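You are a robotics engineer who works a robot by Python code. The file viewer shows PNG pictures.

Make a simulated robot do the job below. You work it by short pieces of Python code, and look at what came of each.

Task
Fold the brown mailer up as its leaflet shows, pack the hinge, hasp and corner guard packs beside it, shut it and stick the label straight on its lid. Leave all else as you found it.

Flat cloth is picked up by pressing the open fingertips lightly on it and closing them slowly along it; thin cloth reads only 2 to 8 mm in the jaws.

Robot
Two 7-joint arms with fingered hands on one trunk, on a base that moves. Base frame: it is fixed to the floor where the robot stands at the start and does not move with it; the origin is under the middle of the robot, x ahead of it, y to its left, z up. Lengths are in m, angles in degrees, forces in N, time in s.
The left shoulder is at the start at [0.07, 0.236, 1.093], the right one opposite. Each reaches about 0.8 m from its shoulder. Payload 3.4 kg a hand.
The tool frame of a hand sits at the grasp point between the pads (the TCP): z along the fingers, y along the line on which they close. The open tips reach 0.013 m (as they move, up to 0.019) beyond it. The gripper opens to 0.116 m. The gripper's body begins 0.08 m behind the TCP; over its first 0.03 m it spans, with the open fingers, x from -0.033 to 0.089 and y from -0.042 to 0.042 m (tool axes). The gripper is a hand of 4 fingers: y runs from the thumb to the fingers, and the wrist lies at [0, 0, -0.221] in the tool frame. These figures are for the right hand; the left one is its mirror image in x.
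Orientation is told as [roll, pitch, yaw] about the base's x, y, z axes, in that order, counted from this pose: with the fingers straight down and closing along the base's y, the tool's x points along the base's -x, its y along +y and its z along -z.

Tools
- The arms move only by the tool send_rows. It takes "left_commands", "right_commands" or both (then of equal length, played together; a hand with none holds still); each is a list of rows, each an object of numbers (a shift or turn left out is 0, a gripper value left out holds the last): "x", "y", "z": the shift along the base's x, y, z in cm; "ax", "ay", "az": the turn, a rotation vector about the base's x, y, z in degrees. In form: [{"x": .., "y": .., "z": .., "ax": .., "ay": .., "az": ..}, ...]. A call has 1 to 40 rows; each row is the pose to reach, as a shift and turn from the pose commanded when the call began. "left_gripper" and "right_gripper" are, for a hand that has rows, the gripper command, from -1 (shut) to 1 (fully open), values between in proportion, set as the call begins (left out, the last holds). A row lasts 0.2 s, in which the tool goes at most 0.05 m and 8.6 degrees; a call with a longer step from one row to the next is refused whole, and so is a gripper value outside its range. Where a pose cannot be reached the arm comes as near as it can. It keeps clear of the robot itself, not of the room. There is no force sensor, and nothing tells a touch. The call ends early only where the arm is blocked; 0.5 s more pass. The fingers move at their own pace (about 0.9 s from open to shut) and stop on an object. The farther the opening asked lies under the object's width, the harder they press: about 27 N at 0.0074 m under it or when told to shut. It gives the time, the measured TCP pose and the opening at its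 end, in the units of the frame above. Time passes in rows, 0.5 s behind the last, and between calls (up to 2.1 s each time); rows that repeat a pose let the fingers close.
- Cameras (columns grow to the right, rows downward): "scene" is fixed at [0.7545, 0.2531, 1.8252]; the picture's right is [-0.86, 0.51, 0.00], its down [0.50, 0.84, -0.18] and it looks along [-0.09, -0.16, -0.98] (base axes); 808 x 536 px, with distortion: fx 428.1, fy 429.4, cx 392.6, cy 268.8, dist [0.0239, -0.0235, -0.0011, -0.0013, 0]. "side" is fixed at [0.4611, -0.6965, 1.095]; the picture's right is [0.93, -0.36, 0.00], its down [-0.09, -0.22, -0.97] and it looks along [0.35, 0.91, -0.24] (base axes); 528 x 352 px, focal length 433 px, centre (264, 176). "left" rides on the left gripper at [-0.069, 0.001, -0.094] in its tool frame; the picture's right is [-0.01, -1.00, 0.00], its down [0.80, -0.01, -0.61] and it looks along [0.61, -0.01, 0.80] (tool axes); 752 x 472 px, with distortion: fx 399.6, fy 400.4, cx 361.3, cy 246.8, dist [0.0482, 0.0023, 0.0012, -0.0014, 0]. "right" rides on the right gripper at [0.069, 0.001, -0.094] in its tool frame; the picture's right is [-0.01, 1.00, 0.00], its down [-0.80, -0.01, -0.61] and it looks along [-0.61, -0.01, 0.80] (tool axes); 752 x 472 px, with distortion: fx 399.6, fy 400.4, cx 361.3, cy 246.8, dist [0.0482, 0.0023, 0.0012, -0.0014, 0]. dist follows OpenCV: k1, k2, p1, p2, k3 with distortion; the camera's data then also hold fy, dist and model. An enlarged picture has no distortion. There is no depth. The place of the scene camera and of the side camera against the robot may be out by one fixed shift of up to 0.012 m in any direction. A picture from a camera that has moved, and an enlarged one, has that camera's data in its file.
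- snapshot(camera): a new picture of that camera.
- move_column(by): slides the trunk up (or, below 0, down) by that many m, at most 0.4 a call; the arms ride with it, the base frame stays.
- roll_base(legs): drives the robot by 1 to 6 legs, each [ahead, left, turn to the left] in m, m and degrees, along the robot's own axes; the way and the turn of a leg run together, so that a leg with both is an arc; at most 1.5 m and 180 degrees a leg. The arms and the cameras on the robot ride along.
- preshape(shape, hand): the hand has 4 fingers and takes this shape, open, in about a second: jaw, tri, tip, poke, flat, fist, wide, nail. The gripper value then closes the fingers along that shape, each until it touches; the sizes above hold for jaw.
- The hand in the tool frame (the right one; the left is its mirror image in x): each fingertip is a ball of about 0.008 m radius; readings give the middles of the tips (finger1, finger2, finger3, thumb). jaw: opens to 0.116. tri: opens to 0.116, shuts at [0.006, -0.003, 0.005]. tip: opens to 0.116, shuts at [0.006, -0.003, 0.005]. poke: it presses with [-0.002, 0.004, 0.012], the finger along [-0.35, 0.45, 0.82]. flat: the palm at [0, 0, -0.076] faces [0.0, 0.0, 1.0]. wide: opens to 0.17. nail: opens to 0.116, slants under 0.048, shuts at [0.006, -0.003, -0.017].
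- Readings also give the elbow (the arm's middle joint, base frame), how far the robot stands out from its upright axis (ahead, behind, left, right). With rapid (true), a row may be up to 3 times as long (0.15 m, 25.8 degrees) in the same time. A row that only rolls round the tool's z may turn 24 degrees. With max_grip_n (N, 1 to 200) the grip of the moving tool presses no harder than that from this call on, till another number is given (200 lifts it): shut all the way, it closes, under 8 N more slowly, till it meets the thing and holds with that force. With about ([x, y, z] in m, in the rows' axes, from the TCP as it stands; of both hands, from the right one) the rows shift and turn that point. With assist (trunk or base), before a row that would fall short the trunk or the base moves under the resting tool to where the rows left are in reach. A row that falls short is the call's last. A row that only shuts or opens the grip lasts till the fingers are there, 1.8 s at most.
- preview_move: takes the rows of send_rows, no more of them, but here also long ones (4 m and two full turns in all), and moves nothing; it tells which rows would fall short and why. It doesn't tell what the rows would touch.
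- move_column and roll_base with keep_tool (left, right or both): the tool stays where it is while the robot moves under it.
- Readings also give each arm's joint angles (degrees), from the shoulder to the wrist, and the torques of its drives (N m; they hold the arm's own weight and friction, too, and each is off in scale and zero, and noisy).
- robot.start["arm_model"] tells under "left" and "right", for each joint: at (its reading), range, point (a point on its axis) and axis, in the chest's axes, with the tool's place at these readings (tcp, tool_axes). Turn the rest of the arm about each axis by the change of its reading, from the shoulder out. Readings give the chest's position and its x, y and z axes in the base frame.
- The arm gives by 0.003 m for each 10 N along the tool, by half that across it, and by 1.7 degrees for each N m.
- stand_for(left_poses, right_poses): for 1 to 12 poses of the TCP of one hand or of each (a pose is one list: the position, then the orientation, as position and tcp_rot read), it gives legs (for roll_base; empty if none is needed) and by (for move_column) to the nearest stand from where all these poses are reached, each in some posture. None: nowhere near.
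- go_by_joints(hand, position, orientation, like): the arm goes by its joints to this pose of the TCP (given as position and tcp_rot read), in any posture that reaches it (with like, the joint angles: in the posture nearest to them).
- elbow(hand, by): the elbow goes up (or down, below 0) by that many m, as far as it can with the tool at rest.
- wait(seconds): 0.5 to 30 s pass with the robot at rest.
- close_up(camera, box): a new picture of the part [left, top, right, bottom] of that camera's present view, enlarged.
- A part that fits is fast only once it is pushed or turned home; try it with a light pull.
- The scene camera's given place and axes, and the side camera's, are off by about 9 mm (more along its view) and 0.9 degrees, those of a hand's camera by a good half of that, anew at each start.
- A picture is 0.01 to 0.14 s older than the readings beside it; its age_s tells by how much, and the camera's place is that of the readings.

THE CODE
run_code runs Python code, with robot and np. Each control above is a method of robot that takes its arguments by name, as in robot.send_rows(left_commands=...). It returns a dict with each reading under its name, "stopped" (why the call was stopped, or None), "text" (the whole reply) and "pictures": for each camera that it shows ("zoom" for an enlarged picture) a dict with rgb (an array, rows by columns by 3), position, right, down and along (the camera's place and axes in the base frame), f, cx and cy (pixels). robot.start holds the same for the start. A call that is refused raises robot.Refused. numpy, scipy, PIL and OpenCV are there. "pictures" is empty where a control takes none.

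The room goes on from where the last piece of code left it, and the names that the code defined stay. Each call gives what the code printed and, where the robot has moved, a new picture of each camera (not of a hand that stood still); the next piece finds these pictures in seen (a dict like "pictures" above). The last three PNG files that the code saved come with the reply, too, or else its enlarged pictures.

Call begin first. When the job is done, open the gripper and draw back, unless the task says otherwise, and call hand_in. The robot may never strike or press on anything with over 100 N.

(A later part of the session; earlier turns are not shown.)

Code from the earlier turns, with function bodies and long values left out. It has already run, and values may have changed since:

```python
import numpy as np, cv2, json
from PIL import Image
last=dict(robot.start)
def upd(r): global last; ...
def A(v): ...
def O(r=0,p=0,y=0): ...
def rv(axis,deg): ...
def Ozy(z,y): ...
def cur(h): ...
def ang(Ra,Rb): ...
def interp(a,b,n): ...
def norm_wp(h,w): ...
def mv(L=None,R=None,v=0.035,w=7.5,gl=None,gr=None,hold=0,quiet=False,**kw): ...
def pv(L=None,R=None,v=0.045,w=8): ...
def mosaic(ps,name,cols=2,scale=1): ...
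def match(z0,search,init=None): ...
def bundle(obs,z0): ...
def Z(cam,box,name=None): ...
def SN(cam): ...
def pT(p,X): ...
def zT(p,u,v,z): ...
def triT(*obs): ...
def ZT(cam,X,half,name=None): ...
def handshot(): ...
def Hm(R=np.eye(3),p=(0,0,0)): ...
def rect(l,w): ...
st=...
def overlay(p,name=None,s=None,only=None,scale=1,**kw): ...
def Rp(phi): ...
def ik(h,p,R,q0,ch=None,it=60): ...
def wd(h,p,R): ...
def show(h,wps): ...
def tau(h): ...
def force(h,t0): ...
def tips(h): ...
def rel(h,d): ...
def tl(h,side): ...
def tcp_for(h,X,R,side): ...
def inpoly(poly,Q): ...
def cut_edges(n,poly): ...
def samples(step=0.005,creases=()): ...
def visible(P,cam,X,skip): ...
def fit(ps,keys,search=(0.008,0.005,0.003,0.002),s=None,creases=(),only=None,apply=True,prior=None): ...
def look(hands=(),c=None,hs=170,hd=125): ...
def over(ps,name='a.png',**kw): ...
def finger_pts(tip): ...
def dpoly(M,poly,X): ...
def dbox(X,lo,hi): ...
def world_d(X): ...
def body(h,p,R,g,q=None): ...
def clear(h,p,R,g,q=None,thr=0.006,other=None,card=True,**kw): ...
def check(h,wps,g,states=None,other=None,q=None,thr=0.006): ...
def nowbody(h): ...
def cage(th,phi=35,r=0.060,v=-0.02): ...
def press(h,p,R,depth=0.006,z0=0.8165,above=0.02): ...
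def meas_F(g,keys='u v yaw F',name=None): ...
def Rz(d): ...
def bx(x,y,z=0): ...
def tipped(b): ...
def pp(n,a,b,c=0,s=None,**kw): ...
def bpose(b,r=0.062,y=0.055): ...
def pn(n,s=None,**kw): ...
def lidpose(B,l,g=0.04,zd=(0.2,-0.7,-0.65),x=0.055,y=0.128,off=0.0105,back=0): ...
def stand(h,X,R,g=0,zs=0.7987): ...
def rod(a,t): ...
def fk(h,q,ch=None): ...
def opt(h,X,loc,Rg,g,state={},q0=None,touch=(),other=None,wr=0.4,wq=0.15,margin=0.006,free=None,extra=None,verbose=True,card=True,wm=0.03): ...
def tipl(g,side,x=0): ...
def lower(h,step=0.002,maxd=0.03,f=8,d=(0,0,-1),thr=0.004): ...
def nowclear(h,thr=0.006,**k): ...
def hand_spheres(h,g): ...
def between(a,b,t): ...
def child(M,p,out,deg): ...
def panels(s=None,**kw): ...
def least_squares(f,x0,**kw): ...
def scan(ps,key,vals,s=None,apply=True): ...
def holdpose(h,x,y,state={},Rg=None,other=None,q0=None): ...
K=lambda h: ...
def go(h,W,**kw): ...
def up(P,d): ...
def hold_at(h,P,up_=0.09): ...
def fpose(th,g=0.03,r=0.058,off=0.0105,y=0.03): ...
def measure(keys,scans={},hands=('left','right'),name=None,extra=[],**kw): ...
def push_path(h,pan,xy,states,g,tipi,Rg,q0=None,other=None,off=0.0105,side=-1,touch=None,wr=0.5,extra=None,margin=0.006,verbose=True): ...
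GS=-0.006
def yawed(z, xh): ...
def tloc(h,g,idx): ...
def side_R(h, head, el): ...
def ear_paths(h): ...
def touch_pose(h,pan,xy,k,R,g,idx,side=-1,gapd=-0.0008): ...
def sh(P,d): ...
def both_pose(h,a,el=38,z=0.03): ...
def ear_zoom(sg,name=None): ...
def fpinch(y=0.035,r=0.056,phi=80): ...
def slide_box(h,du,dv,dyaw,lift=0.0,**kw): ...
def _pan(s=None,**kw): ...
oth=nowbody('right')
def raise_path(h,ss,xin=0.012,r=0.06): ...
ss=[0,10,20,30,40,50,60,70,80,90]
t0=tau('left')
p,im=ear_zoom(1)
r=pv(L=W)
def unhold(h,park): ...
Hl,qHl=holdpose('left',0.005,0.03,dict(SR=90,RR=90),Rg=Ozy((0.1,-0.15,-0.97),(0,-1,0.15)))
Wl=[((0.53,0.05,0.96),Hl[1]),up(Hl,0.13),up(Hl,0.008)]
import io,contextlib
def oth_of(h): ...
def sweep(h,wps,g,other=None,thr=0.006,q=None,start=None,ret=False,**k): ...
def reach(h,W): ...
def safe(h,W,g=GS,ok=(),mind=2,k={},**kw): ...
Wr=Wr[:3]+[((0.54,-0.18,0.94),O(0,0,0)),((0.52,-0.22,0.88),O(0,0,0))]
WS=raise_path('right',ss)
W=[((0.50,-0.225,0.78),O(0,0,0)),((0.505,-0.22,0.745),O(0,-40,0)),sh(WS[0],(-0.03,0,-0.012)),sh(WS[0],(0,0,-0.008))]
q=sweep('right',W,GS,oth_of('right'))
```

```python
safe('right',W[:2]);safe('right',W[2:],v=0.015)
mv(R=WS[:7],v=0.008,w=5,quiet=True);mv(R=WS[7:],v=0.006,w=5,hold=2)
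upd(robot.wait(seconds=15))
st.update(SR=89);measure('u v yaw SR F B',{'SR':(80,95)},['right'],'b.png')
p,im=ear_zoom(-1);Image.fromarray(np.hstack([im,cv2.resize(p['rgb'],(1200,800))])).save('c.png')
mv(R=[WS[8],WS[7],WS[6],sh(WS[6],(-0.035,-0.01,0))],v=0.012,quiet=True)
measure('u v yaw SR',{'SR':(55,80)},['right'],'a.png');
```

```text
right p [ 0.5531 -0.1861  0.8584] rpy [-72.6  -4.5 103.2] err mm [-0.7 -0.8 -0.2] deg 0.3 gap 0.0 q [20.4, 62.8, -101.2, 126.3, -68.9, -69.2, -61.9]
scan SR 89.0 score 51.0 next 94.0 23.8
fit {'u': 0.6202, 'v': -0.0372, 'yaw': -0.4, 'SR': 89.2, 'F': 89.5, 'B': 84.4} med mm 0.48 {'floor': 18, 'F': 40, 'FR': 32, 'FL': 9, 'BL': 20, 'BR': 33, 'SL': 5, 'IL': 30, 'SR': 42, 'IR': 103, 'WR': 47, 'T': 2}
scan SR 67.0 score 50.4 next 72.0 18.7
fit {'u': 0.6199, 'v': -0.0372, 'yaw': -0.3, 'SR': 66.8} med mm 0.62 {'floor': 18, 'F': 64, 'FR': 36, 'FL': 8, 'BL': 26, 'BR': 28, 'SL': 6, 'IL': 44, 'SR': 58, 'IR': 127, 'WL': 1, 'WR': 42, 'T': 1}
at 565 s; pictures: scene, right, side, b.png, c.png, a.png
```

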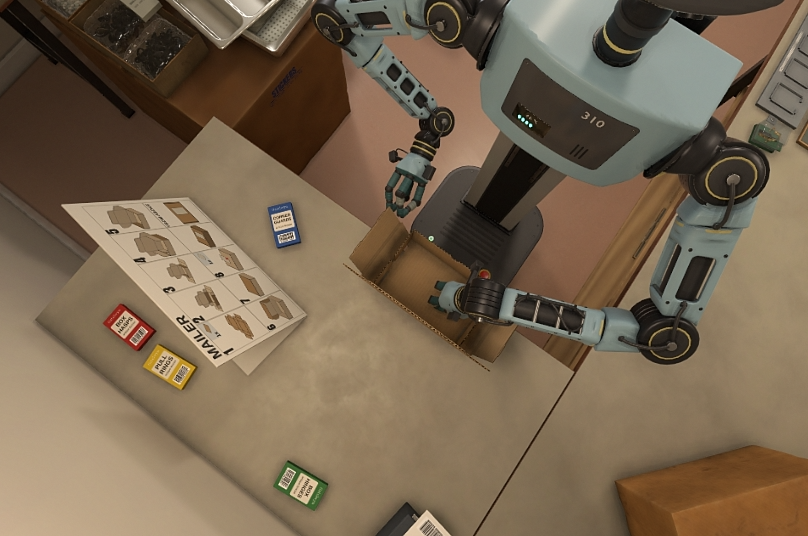

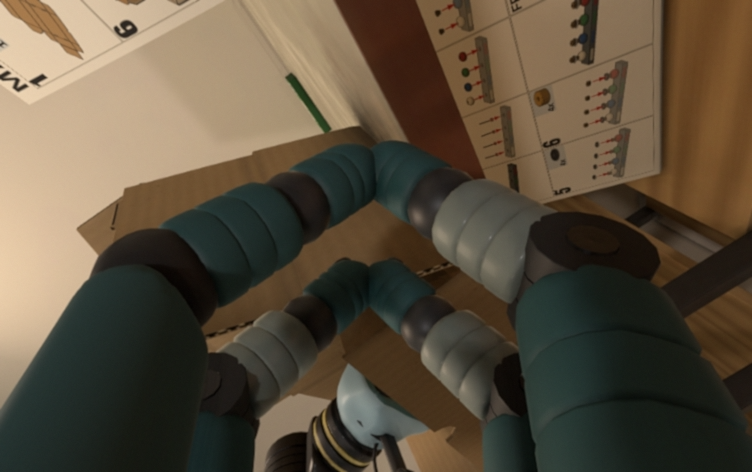

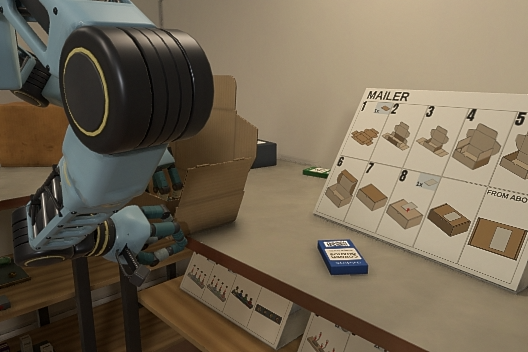

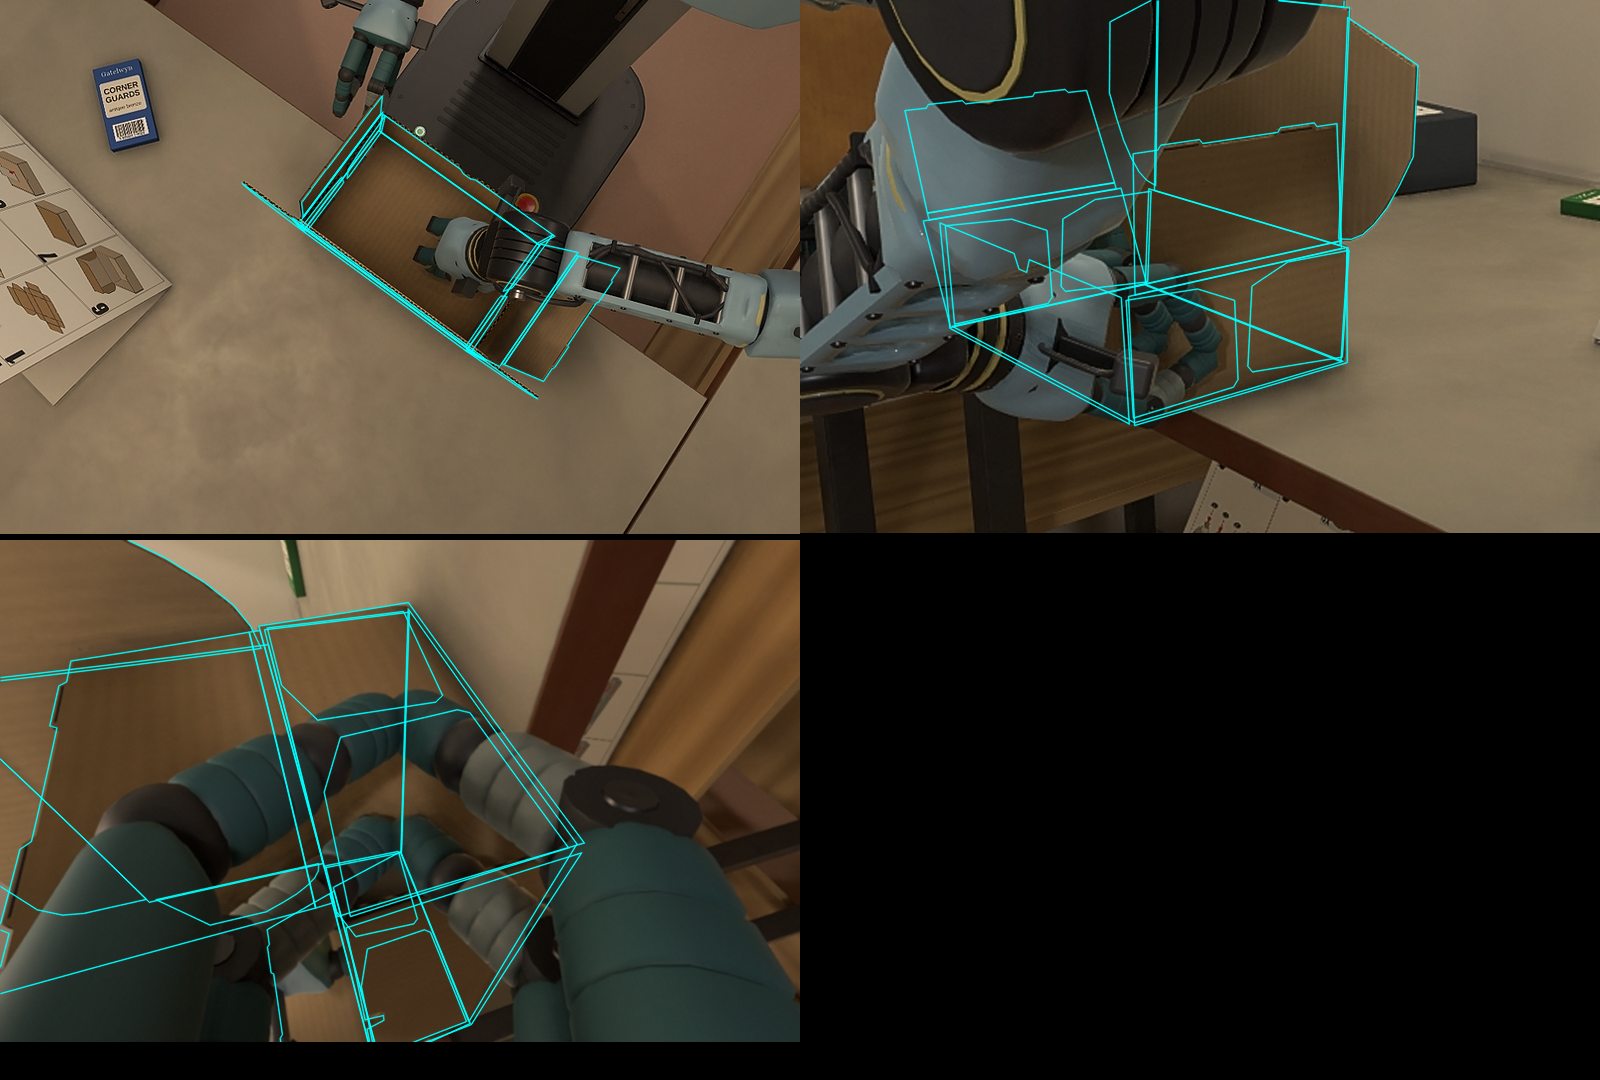

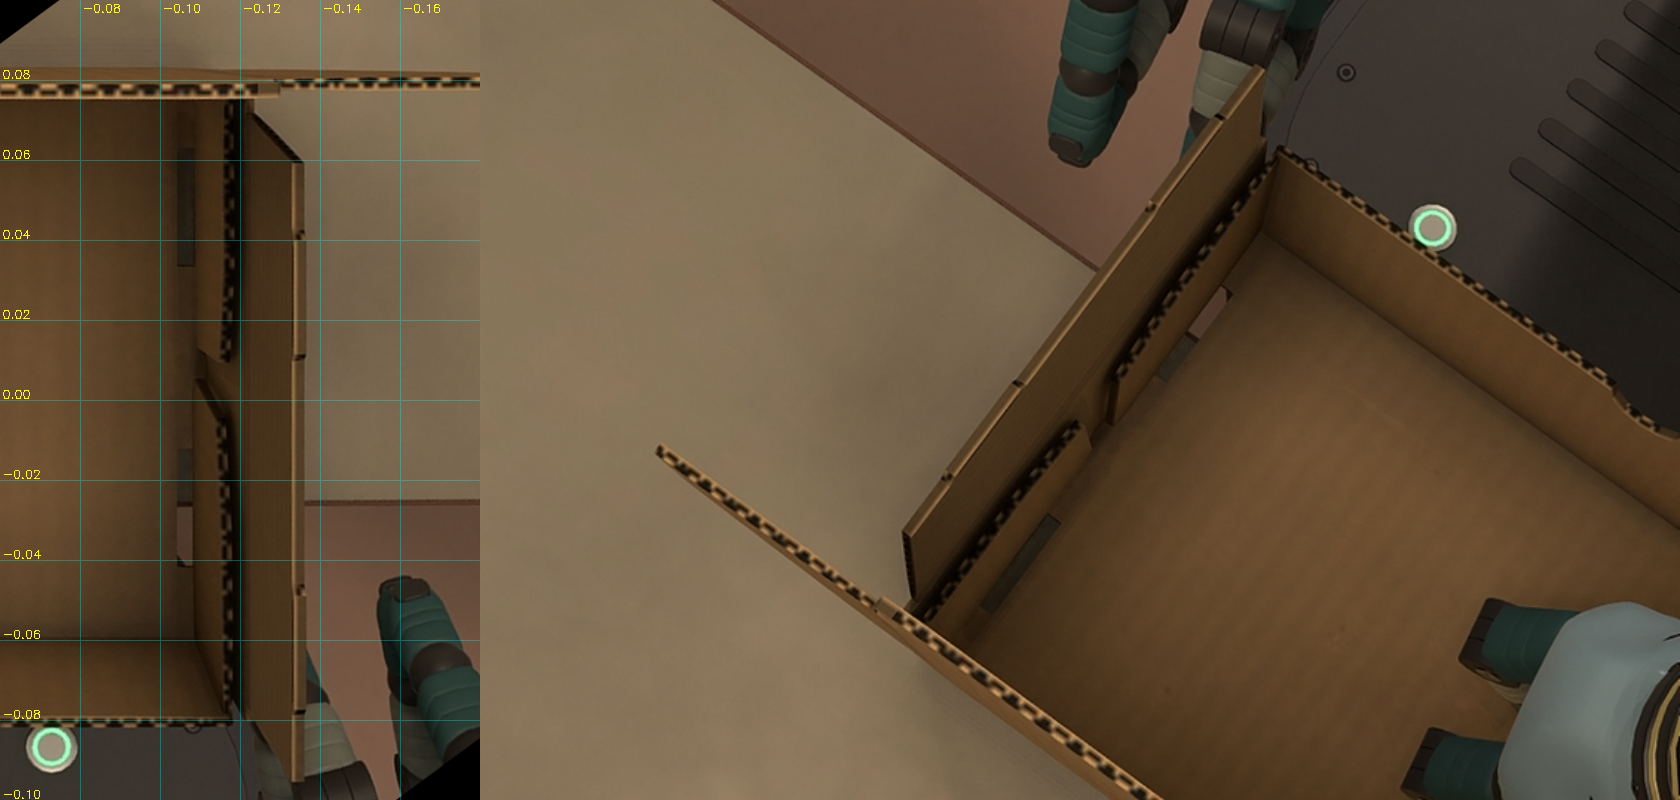

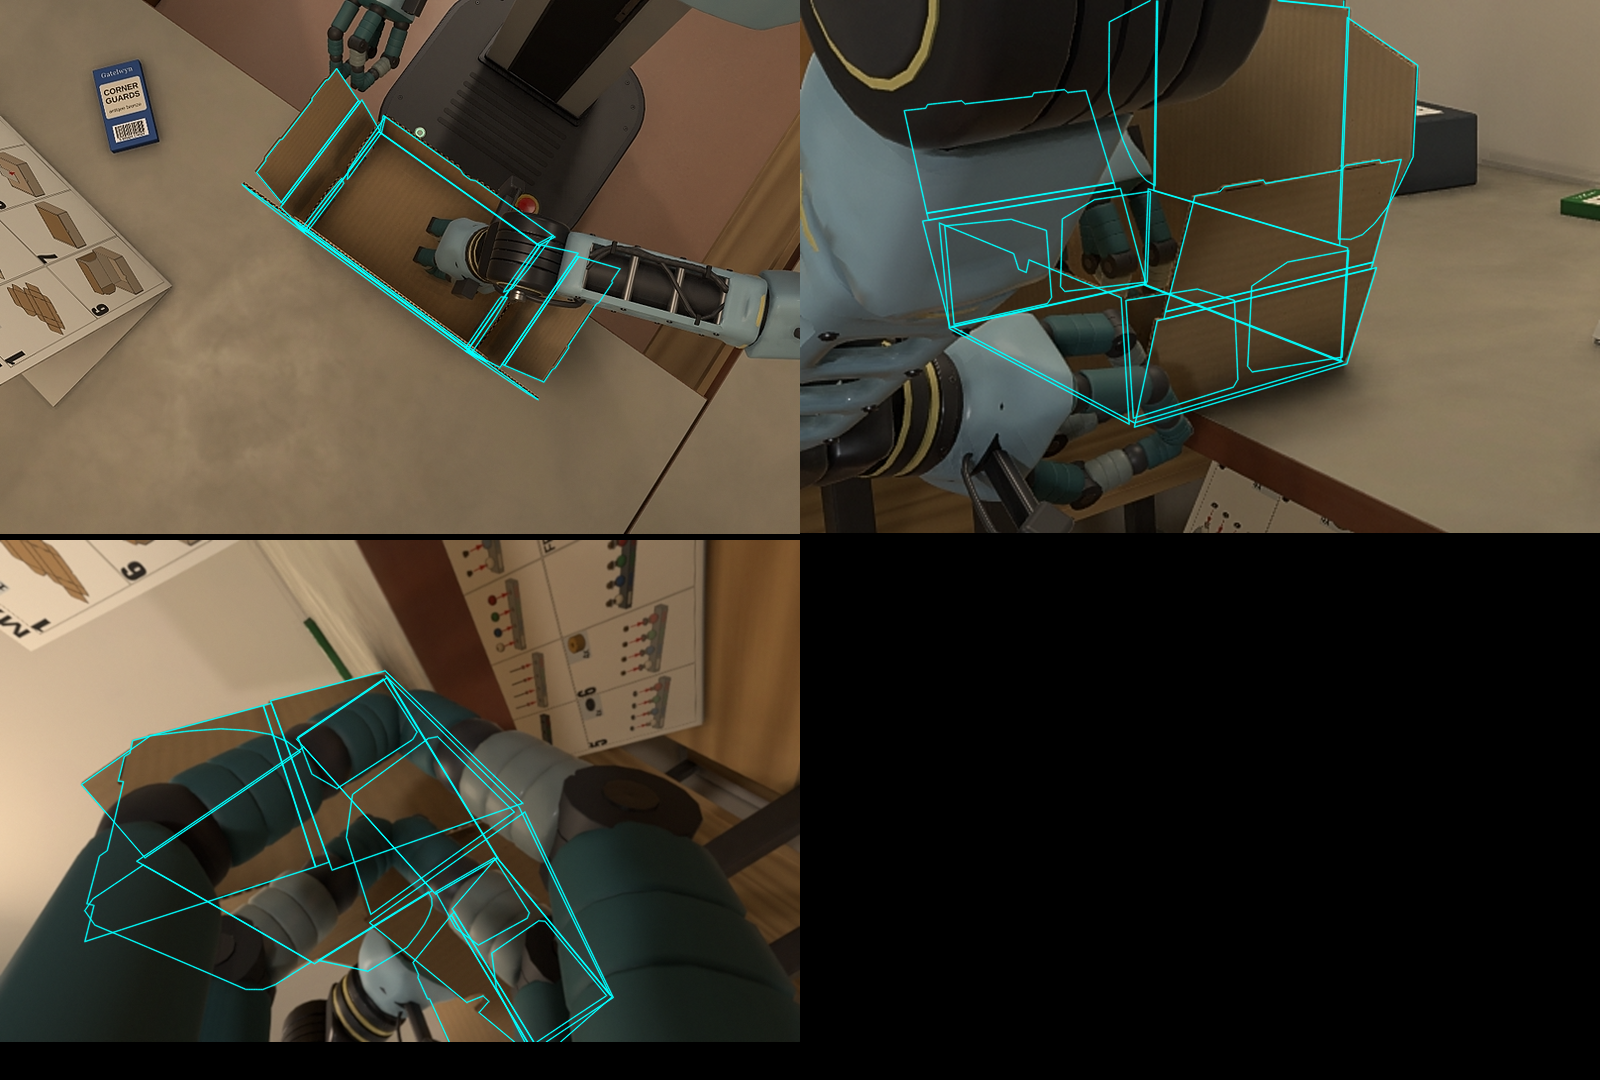

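```python
def roll_states(s,seq): return [{'S'+s:S_,'R'+s:t*0.55,'I'+s:t*0.45} for S_,t in seq]
seq=[(66,0),(78,0),(89,3),(90,15),(90,30),(90,45),(90,60),(90,75),(90,90),(90,100),(90,112)]
def roll_path(h,seq,l=0.058):
    sg=1 if h=='right' else -1;s='R' if h=='right' else 'L';out=[]
    for k,(S_,t) in zip(roll_states(s,seq),seq):
        el=np.interp(S_+t,[66,90,120,150,180,205],[15,25,45,62,75,82]);R=Rz(st['yaw'])@rv([0,1,0],-4)@Rz(-st['yaw'])@side_R(h,sg*90,el)
        out.append(touch_pose(h,'I'+s,(l,0),k,R,GS,[0,1,2,3]))
    return out
WR_=roll_path('right',seq)
W=[(cur('right')[0]+A([0,-0.05,0]),None),((0.54,-0.30,0.85),side_R('right',35,20)),((0.60,-0.27,0.90),side_R('right',75,20)),sh(WR_[0],(0,-0.02,0))]
q=sweep('right',W,GS,oth_of('right'));check('right',WR_,GS,roll_states('R',seq),other=oth_of('right'),q=q);print(reach('right',W+WR_))
```

```text
0 [ 0.619 -0.232  0.92 ] d 0.448 [ -66  147  -11  106 -117  -71  172] IKERR 0.054 ['nail1-IR:-1']
1 [ 0.619 -0.205  0.933] d 0.418 [ -66  147   -6  109 -115  -65  172] IKERR 0.048 ['nail1-IR:-1']
2 [ 0.619 -0.176  0.94 ] d 0.39 [ -60  147   -2  116 -112  -52  172] IKERR 0.046 ['nail0-IR:-1']
3 [ 0.619 -0.16   0.943] d 0.366 [ -55  147    2  122 -108  -37  172] IKERR 0.044 ['nail0-IR:-1']
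4 [ 0.619 -0.144  0.941] d 0.346 [ -51  147    9  127 -102  -19  172] IKERR 0.039 ['nail0-IR:-1']
5 [ 0.619 -0.128  0.936] d 0.337 [-52 147  19 128 -96  -2 172] IKERR 0.032 ['nail0-IR:-1']
6 [ 0.619 -0.114  0.926] d 0.337 [-61 142  35 121 -70  22 146]  ['nail0-IR:-1']
7 [ 0.619 -0.103  0.914] d 0.344 [-65 147  40 119 -82  28 161]  ['nail3-IR:-1']
8 [ 0.619 -0.096  0.9  ] d 0.355 [-66 147  42 120 -89  34 169] IKERR 0.020 ['nail3-IR:-1']
9 [ 0.619 -0.093  0.889] d 0.362 [-66 147  42 121 -92  35 171] IKERR 0.033 ['nail3-IR:-1', 'prox0-other:30']
10 [ 0.619 -0.092  0.876] d 0.37 [-66 147  41 121 -93  36 172] IKERR 0.047 ['nail3-IR:-1', 'prox0-other:24']
right hand would fall short: row 3, 4, 5, 6, 7, 8, 9, 10, 11, 12, 13, 14, 15 (row 3: joint 1, 7 at its end (1 is at the shoulder); short by 0.037 m and 22.0 degrees; another posture of the arm reaches the last pose; with assist the robot looks for a place from which the rows are in reach)
right fingertips at the last pose, as now bent (base frame): [[0.585, 0.157, 0.87], [0.62, 0.17, 0.874], [0.624, 0.161, 0.873], [0.589, 0.146, 0.871]]
False
at 565 s; pictures: scene, side
```

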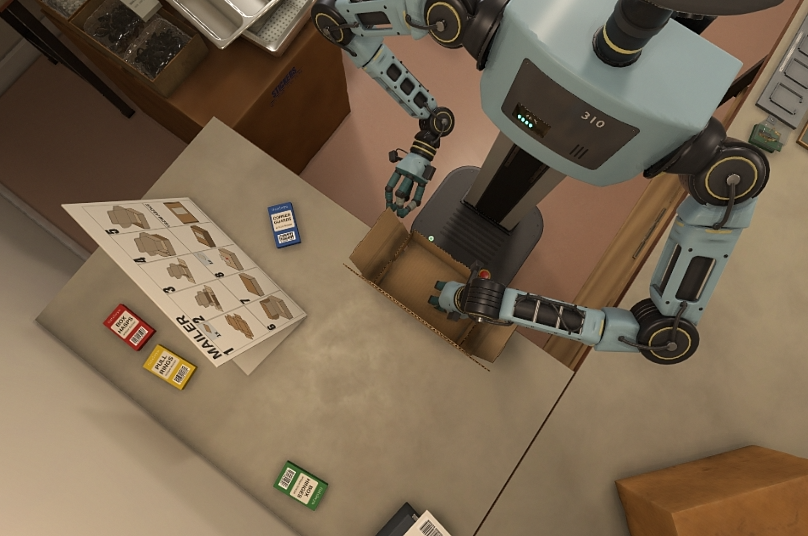

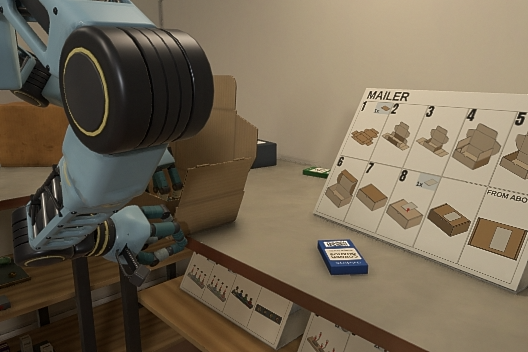

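```python
W=[(cur('right')[0]+A([-0.01,-0.03,-0.03]),None),((0.50,-0.27,0.78),O(0,-35,30)),((0.50,-0.29,0.80),O(0,0,10)),((0.53,-0.31,0.88),O(0,0,0)),((0.62,-0.30,0.92),O(15,0,0)),sh(WR_[0],(0,-0.025,0))]
q=sweep('right',W,GS,oth_of('right'));check('right',WR_,GS,roll_states('R',seq),other=oth_of('right'),q=q);print(reach('right',W+WR_))
```

```text
0 [ 0.619 -0.232  0.92 ] d 0.448 [  37   71  -72   90  160  -63 -122]  ['nail1-IR:-1']
1 [ 0.619 -0.205  0.933] d 0.418 [  40   73  -73   99  154  -54 -114]  ['nail1-IR:-1']
2 [ 0.619 -0.176  0.94 ] d 0.39 [  46   73  -75  107  143  -46 -101]  ['nail0-IR:-1']
3 [ 0.619 -0.16   0.943] d 0.366 [ 53  72 -79 113 127 -42 -82]  ['nail0-IR:-1']
4 [ 0.619 -0.144  0.941] d 0.346 [ 61  69 -83 118 107 -44 -59]  ['nail0-IR:-1']
5 [ 0.619 -0.128  0.936] d 0.337 [ 66  63 -86 120  92 -48 -42]  ['nail0-IR:-1']
6 [ 0.619 -0.114  0.926] d 0.337 [ 69  56 -89 121  82 -56 -29]  ['nail0-IR:-1']
7 [ 0.619 -0.103  0.914] d 0.344 [ 71  50 -91 119  76 -61 -21]  ['nail3-IR:-1']
8 [ 0.619 -0.096  0.9  ] d 0.355 [ 72  43 -93 116  72 -67 -16]  ['nail3-IR:-1']
9 [ 0.619 -0.093  0.889] d 0.362 [ 72  41 -94 114  70 -69 -14]  ['nail3-IR:-1', 'prox0-other:30']
10 [ 0.619 -0.092  0.876] d 0.37 [ 72  37 -96 112  68 -71 -12]  ['nail3-IR:-1', 'prox0-other:24']
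True
at 565 s; pictures: scene, side
```

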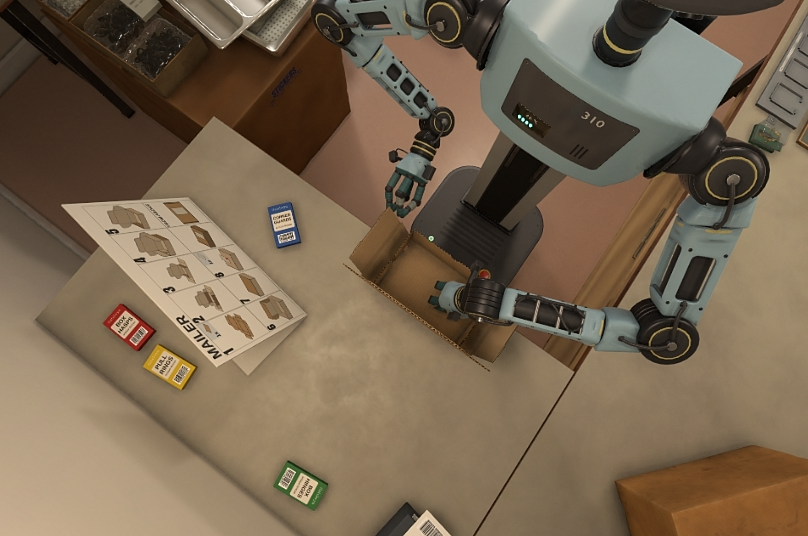

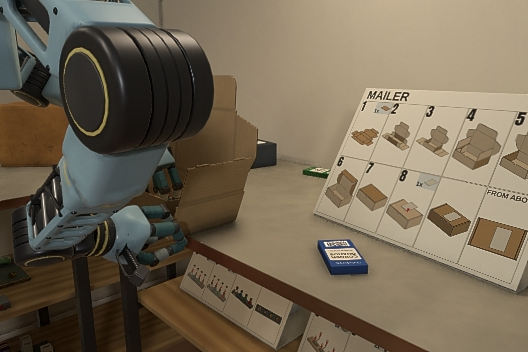

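```python
safe('right',W)
t0=tau('right')
mv(R=WR_[:7],v=0.008,w=4,hold=1);print(force('right',t0).round(1))
st.update(SR=90,RR=33,IR=27)
ps=look(['right','left'],hs=200);scan(ps,'IR',np.arange(10,45,1.));fit(ps,'u v yaw SR IR',search=(0.004,0.003,0.002));over(ps)
z1=ZT('side',bx(-0.07,-0.11,0.08),44);mosaic([z1,overlay(z1)],'b.png',scale=1.5)
```

```text
right p [ 0.6182 -0.1146  0.9262] rpy [28.1 -3.9 -0.3] err mm [-1.1 -0.7 -0.2] deg 0.1 gap 0.0 q [59.3, 56.4, -78.2, 121.5, 78.3, -60.1, -29.5]
[-2.8 -3.7  1.7]
scan IR 28.0 score 32.9 next 23.0 22.4
fit {'u': 0.6201, 'v': -0.0372, 'yaw': -0.4, 'SR': 89.9, 'IR': 28.3} med mm 0.55 {'floor': 18, 'F': 51, 'FL': 31, 'BL': 35, 'BR': 6, 'SL': 20, 'IL': 45, 'IR': 85, 'FR': 5, 'SR': 29, 'WL': 10, 'WR': 32}
at 577 s; pictures: scene, right, side, a.png, b.png
```

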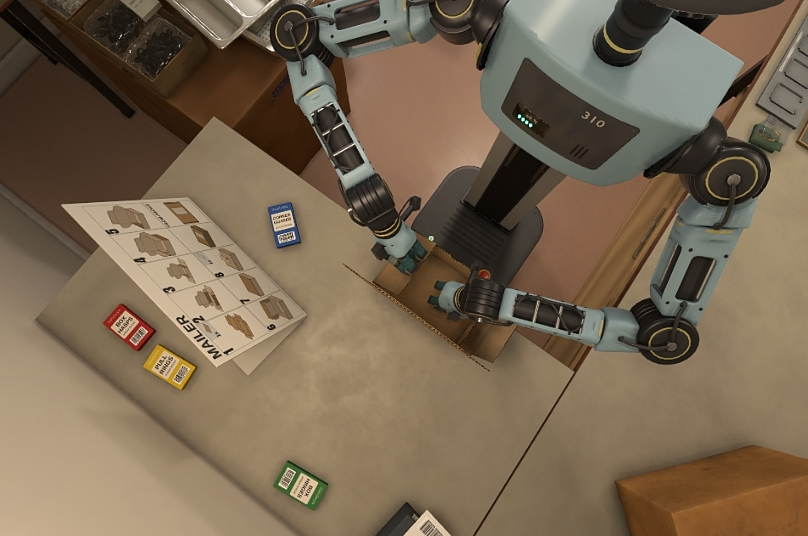

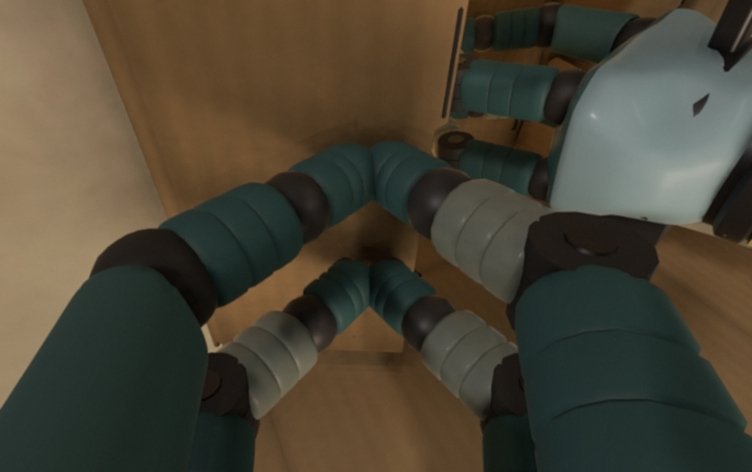

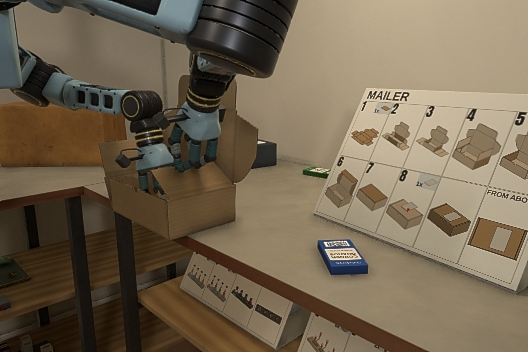

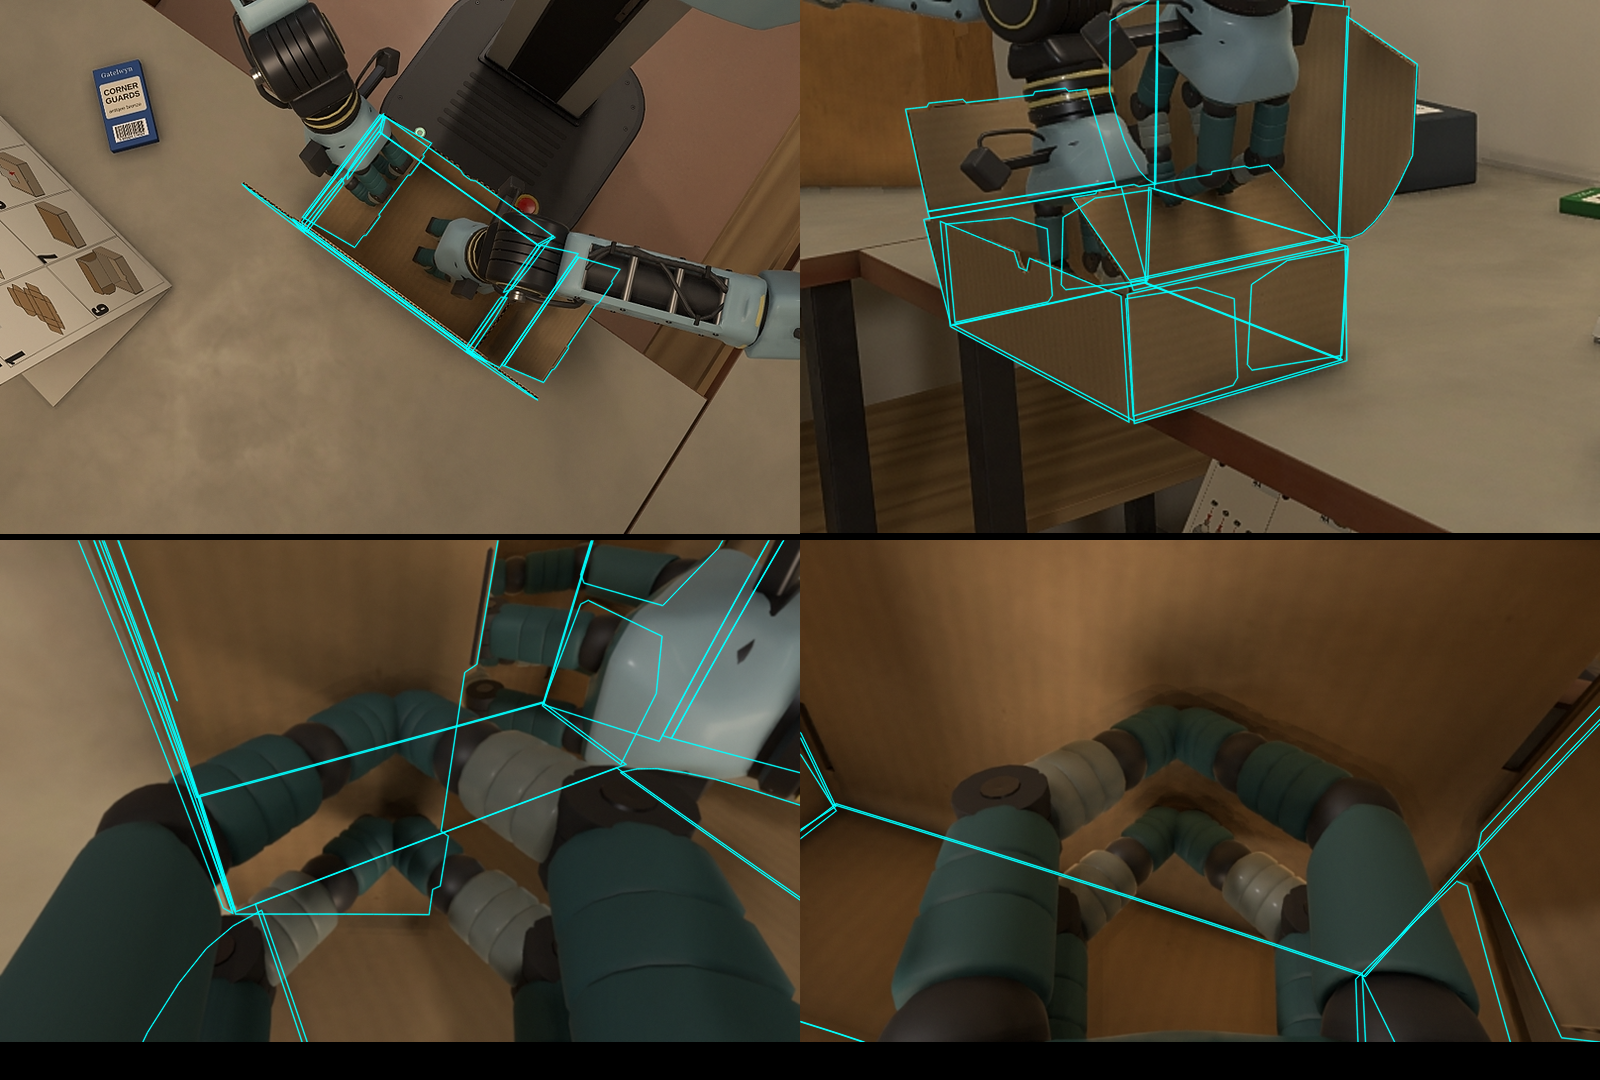

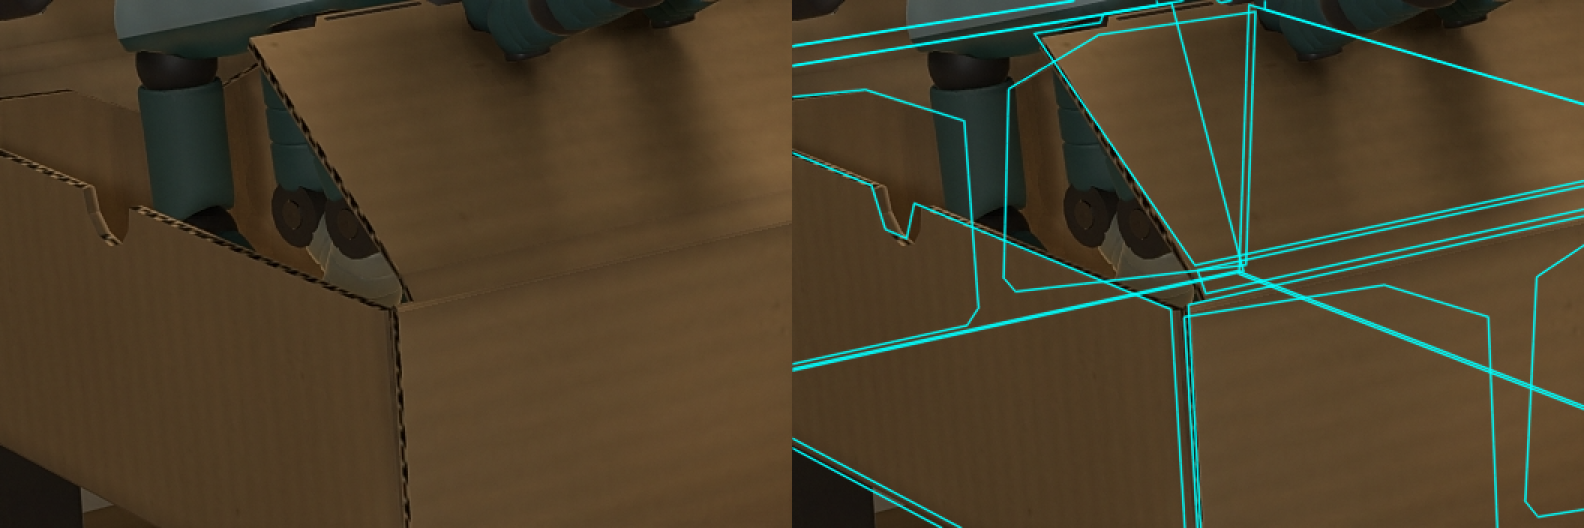

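```python
def roll_states(s,seq): return [{'S'+s:S_,'R'+s:min(t*0.9,88),'I'+s:t-min(t*0.9,88)} for S_,t in seq]
WR_=roll_path('right',seq)
mv(R=WR_[7:],v=0.006,w=4,hold=1);print(force('right',t0).round(1))
upd(robot.wait(seconds=12))
st.update(SR=90,RR=88,IR=24)
ps=look(['right','left'],hs=200);fit(ps,'u v yaw SR IR',search=(0.005,0.003,0.002));over(ps)
z1=ZT('side',bx(-0.07,-0.11,0.06),44);mosaic([z1,overlay(z1)],'b.png',scale=1.5)
```

```text
right p [ 0.6182 -0.0946  0.8735] rpy [ 8.8 -4.1 -0.2] err mm [-1.2 -2.8 -0.2] deg 0.2 gap 0.0 q [63.4, 38.3, -87.8, 113.2, 63.3, -75.5, -14.1]
[-2.1 -2.1 -0.2]
fit {'u': 0.6205, 'v': -0.0374, 'yaw': -0.3, 'SR': 91.8, 'IR': 22.3} med mm 0.47 {'floor': 14, 'F': 51, 'FL': 27, 'BL': 28, 'BR': 13, 'SL': 19, 'IL': 40, 'SR': 30, 'IR': 49, 'FR': 8, 'WL': 10, 'WR': 28, 'T': 1}
at 592 s; pictures: scene, right, side, a.png, b.png
```

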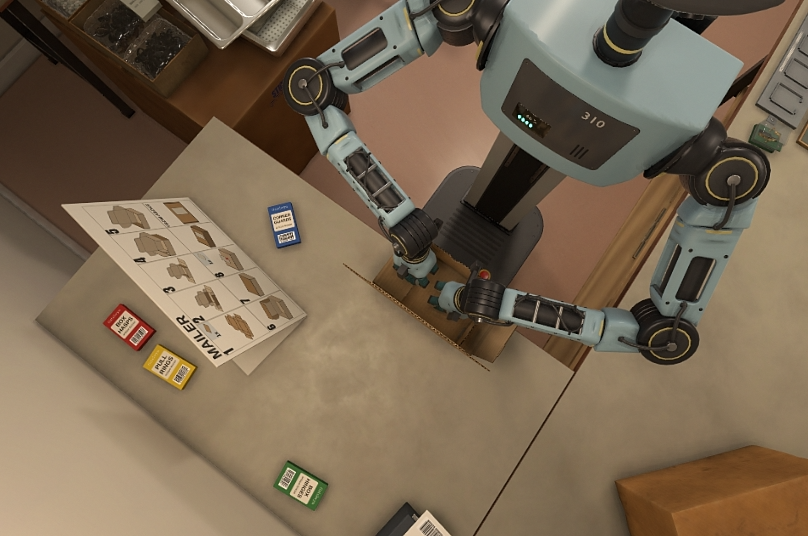

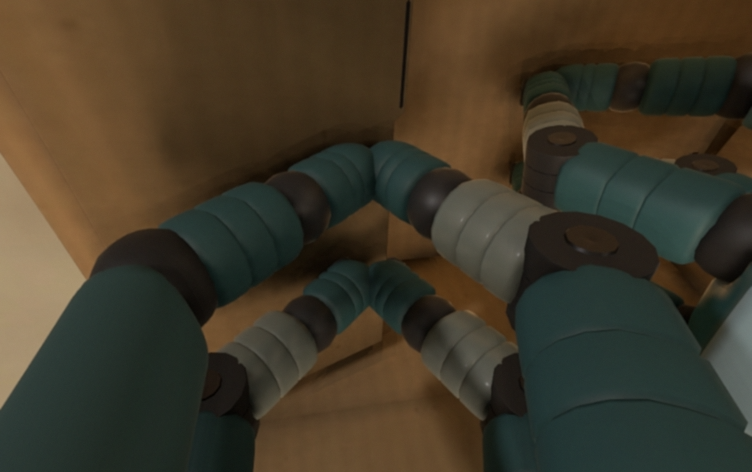

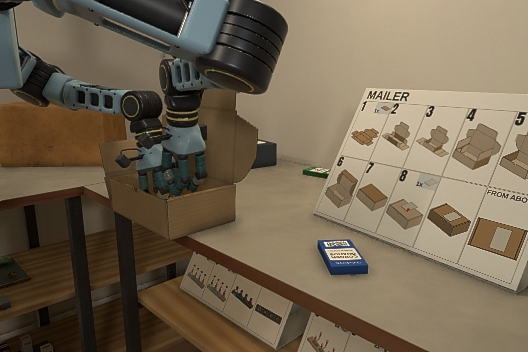

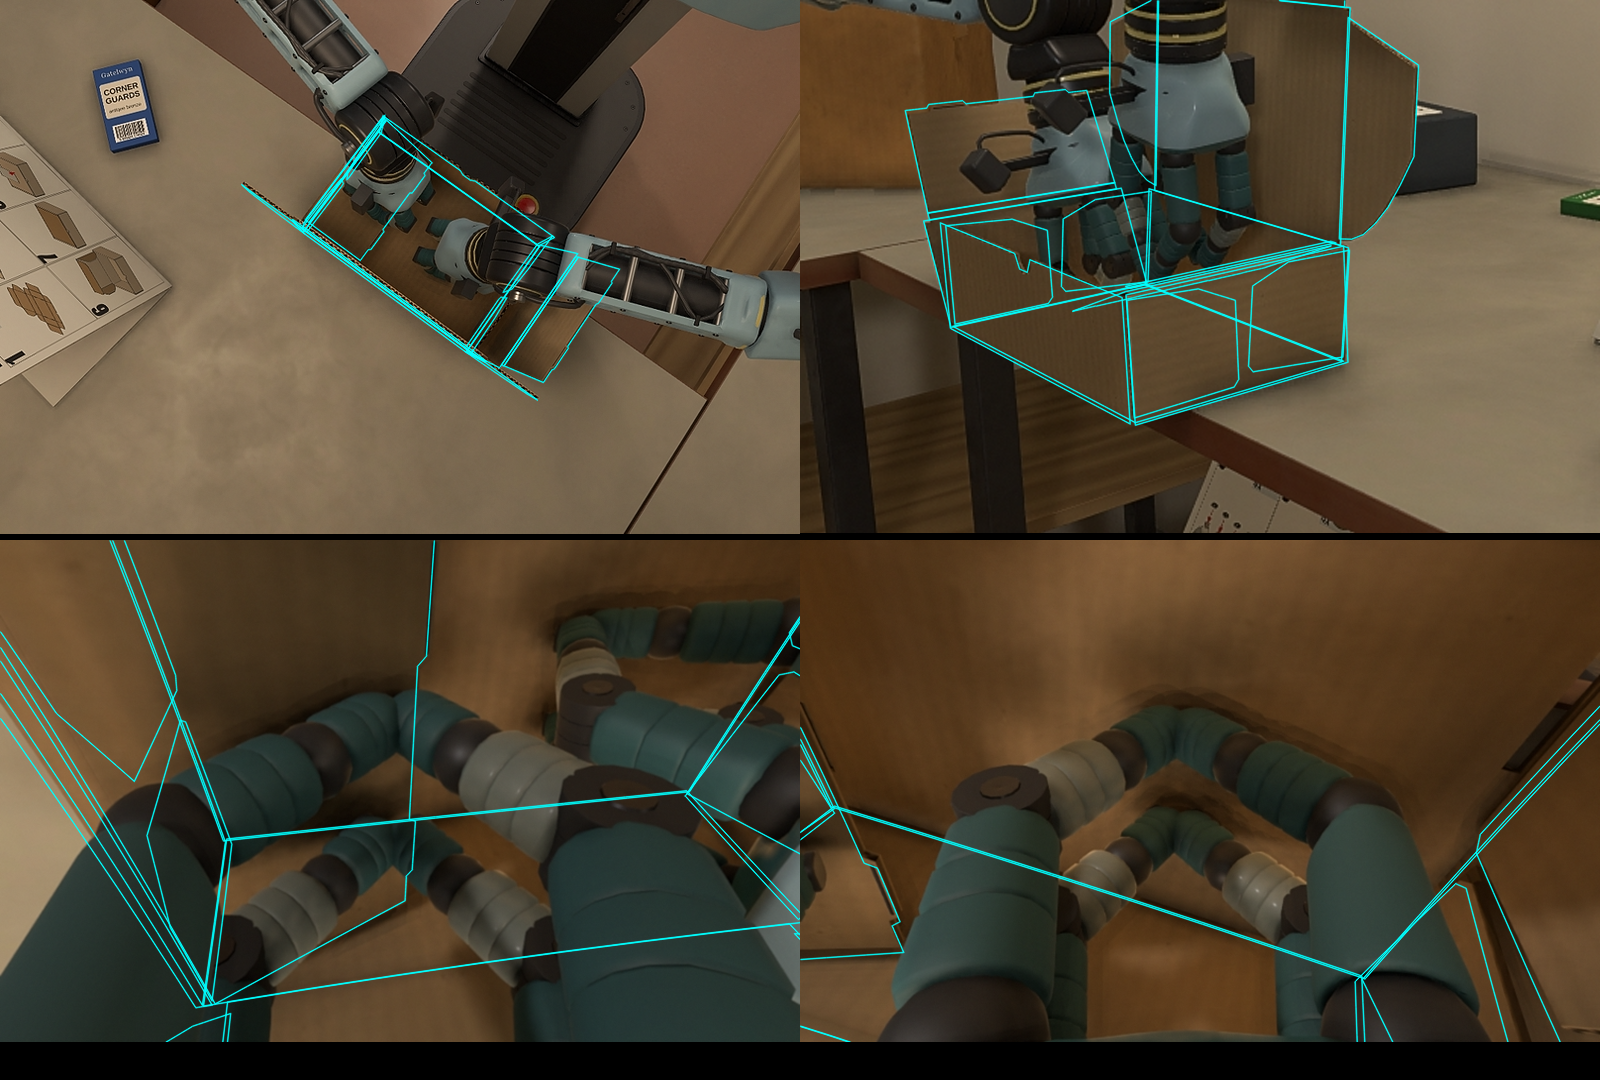

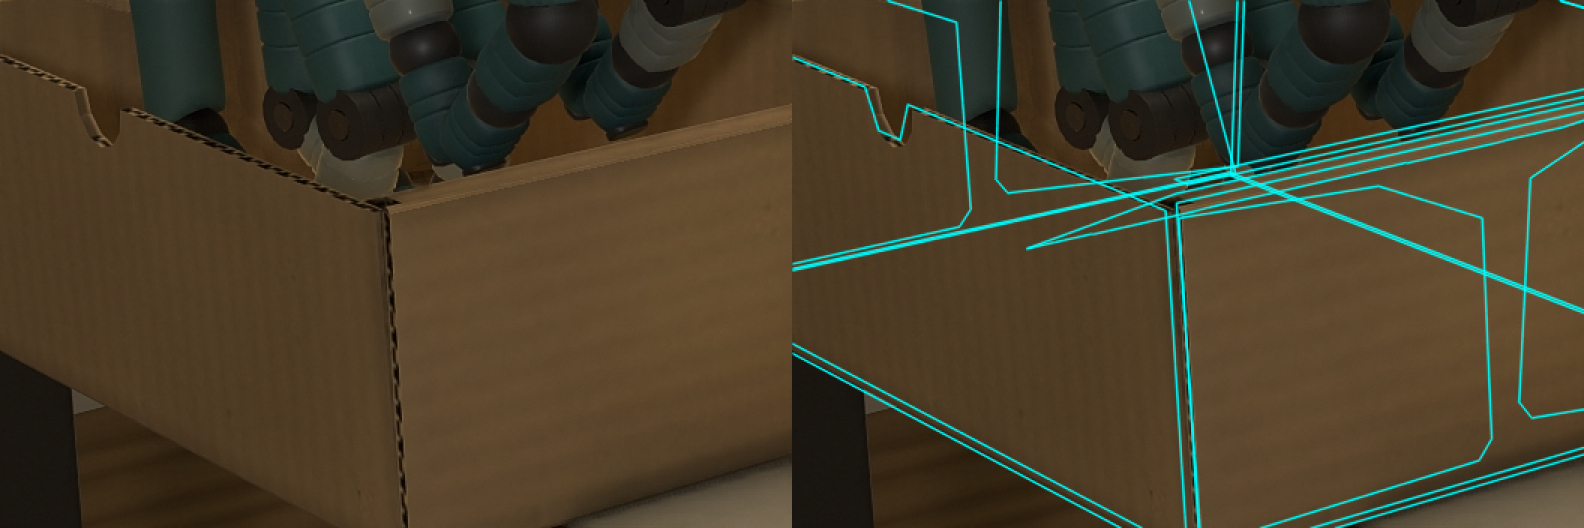

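```python
import inspect
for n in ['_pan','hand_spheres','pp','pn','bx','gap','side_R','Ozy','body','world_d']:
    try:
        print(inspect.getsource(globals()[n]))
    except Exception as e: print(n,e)
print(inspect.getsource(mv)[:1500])
ps=look(('left','right'))
over(ps,'a.png')
```

```text
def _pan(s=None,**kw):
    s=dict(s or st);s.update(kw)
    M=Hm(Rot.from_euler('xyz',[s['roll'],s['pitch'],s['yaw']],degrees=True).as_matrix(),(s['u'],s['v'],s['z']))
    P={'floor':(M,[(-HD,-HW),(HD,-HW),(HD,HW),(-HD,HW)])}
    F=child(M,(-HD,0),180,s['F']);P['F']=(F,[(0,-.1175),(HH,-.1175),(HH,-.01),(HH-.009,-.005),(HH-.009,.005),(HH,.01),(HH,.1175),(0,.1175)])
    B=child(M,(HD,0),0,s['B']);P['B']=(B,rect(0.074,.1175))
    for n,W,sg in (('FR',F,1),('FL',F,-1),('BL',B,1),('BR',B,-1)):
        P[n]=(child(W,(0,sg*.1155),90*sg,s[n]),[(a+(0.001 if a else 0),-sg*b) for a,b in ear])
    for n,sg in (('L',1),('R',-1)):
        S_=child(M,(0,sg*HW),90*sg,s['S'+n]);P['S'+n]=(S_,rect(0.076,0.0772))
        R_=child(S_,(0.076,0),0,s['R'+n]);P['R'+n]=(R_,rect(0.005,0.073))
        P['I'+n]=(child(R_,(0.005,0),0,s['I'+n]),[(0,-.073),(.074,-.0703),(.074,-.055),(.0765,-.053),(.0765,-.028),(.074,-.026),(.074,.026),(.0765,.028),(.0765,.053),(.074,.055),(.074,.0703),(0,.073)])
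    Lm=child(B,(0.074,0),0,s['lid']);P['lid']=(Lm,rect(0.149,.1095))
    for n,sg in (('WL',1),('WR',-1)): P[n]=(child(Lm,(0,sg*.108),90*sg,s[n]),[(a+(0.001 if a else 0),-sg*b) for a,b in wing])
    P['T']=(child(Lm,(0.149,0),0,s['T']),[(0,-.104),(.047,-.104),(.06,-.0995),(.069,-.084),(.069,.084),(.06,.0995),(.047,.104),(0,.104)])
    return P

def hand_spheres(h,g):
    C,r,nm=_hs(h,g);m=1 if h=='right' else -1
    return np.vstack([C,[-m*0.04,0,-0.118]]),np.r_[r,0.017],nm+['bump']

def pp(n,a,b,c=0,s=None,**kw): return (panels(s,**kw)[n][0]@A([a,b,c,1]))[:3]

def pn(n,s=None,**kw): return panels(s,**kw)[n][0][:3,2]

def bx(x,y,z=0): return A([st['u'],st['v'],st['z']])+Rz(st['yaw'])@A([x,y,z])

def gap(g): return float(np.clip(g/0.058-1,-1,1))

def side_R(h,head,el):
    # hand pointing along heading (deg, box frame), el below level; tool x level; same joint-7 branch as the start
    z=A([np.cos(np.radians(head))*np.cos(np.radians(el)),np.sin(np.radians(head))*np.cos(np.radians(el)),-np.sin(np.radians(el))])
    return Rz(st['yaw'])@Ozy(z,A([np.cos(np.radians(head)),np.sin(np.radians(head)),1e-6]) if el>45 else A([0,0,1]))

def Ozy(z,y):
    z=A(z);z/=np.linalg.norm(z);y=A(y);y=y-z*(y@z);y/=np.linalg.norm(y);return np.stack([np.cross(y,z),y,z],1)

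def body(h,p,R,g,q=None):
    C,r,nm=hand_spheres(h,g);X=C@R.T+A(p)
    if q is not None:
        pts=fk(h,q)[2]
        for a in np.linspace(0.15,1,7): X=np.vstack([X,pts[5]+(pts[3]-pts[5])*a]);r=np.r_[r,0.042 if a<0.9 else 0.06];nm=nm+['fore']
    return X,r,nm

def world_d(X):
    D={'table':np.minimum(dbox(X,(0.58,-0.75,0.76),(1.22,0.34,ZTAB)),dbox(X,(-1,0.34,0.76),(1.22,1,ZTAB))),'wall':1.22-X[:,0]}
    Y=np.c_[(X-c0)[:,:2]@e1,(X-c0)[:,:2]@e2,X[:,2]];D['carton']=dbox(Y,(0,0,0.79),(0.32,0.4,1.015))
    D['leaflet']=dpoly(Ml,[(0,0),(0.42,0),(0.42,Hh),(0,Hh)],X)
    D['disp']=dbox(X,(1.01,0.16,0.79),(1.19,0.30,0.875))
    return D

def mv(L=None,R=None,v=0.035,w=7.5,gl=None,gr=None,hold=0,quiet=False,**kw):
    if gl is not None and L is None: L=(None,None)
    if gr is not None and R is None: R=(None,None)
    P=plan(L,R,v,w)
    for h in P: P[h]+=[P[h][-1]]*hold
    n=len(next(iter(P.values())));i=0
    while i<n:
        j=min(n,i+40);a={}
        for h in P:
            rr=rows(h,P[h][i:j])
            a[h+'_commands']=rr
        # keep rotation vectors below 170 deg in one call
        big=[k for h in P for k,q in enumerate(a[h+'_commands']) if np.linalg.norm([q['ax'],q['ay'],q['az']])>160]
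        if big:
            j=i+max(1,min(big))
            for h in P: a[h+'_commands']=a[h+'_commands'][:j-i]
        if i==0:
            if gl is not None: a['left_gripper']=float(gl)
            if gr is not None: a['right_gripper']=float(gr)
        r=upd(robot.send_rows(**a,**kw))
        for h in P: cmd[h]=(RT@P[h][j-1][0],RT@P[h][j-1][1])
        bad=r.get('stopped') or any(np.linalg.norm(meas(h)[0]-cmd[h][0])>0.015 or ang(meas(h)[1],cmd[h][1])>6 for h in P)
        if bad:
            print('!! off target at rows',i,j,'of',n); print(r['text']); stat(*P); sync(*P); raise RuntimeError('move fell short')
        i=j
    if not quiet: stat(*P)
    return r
at 592 s; pictures: a.png
```

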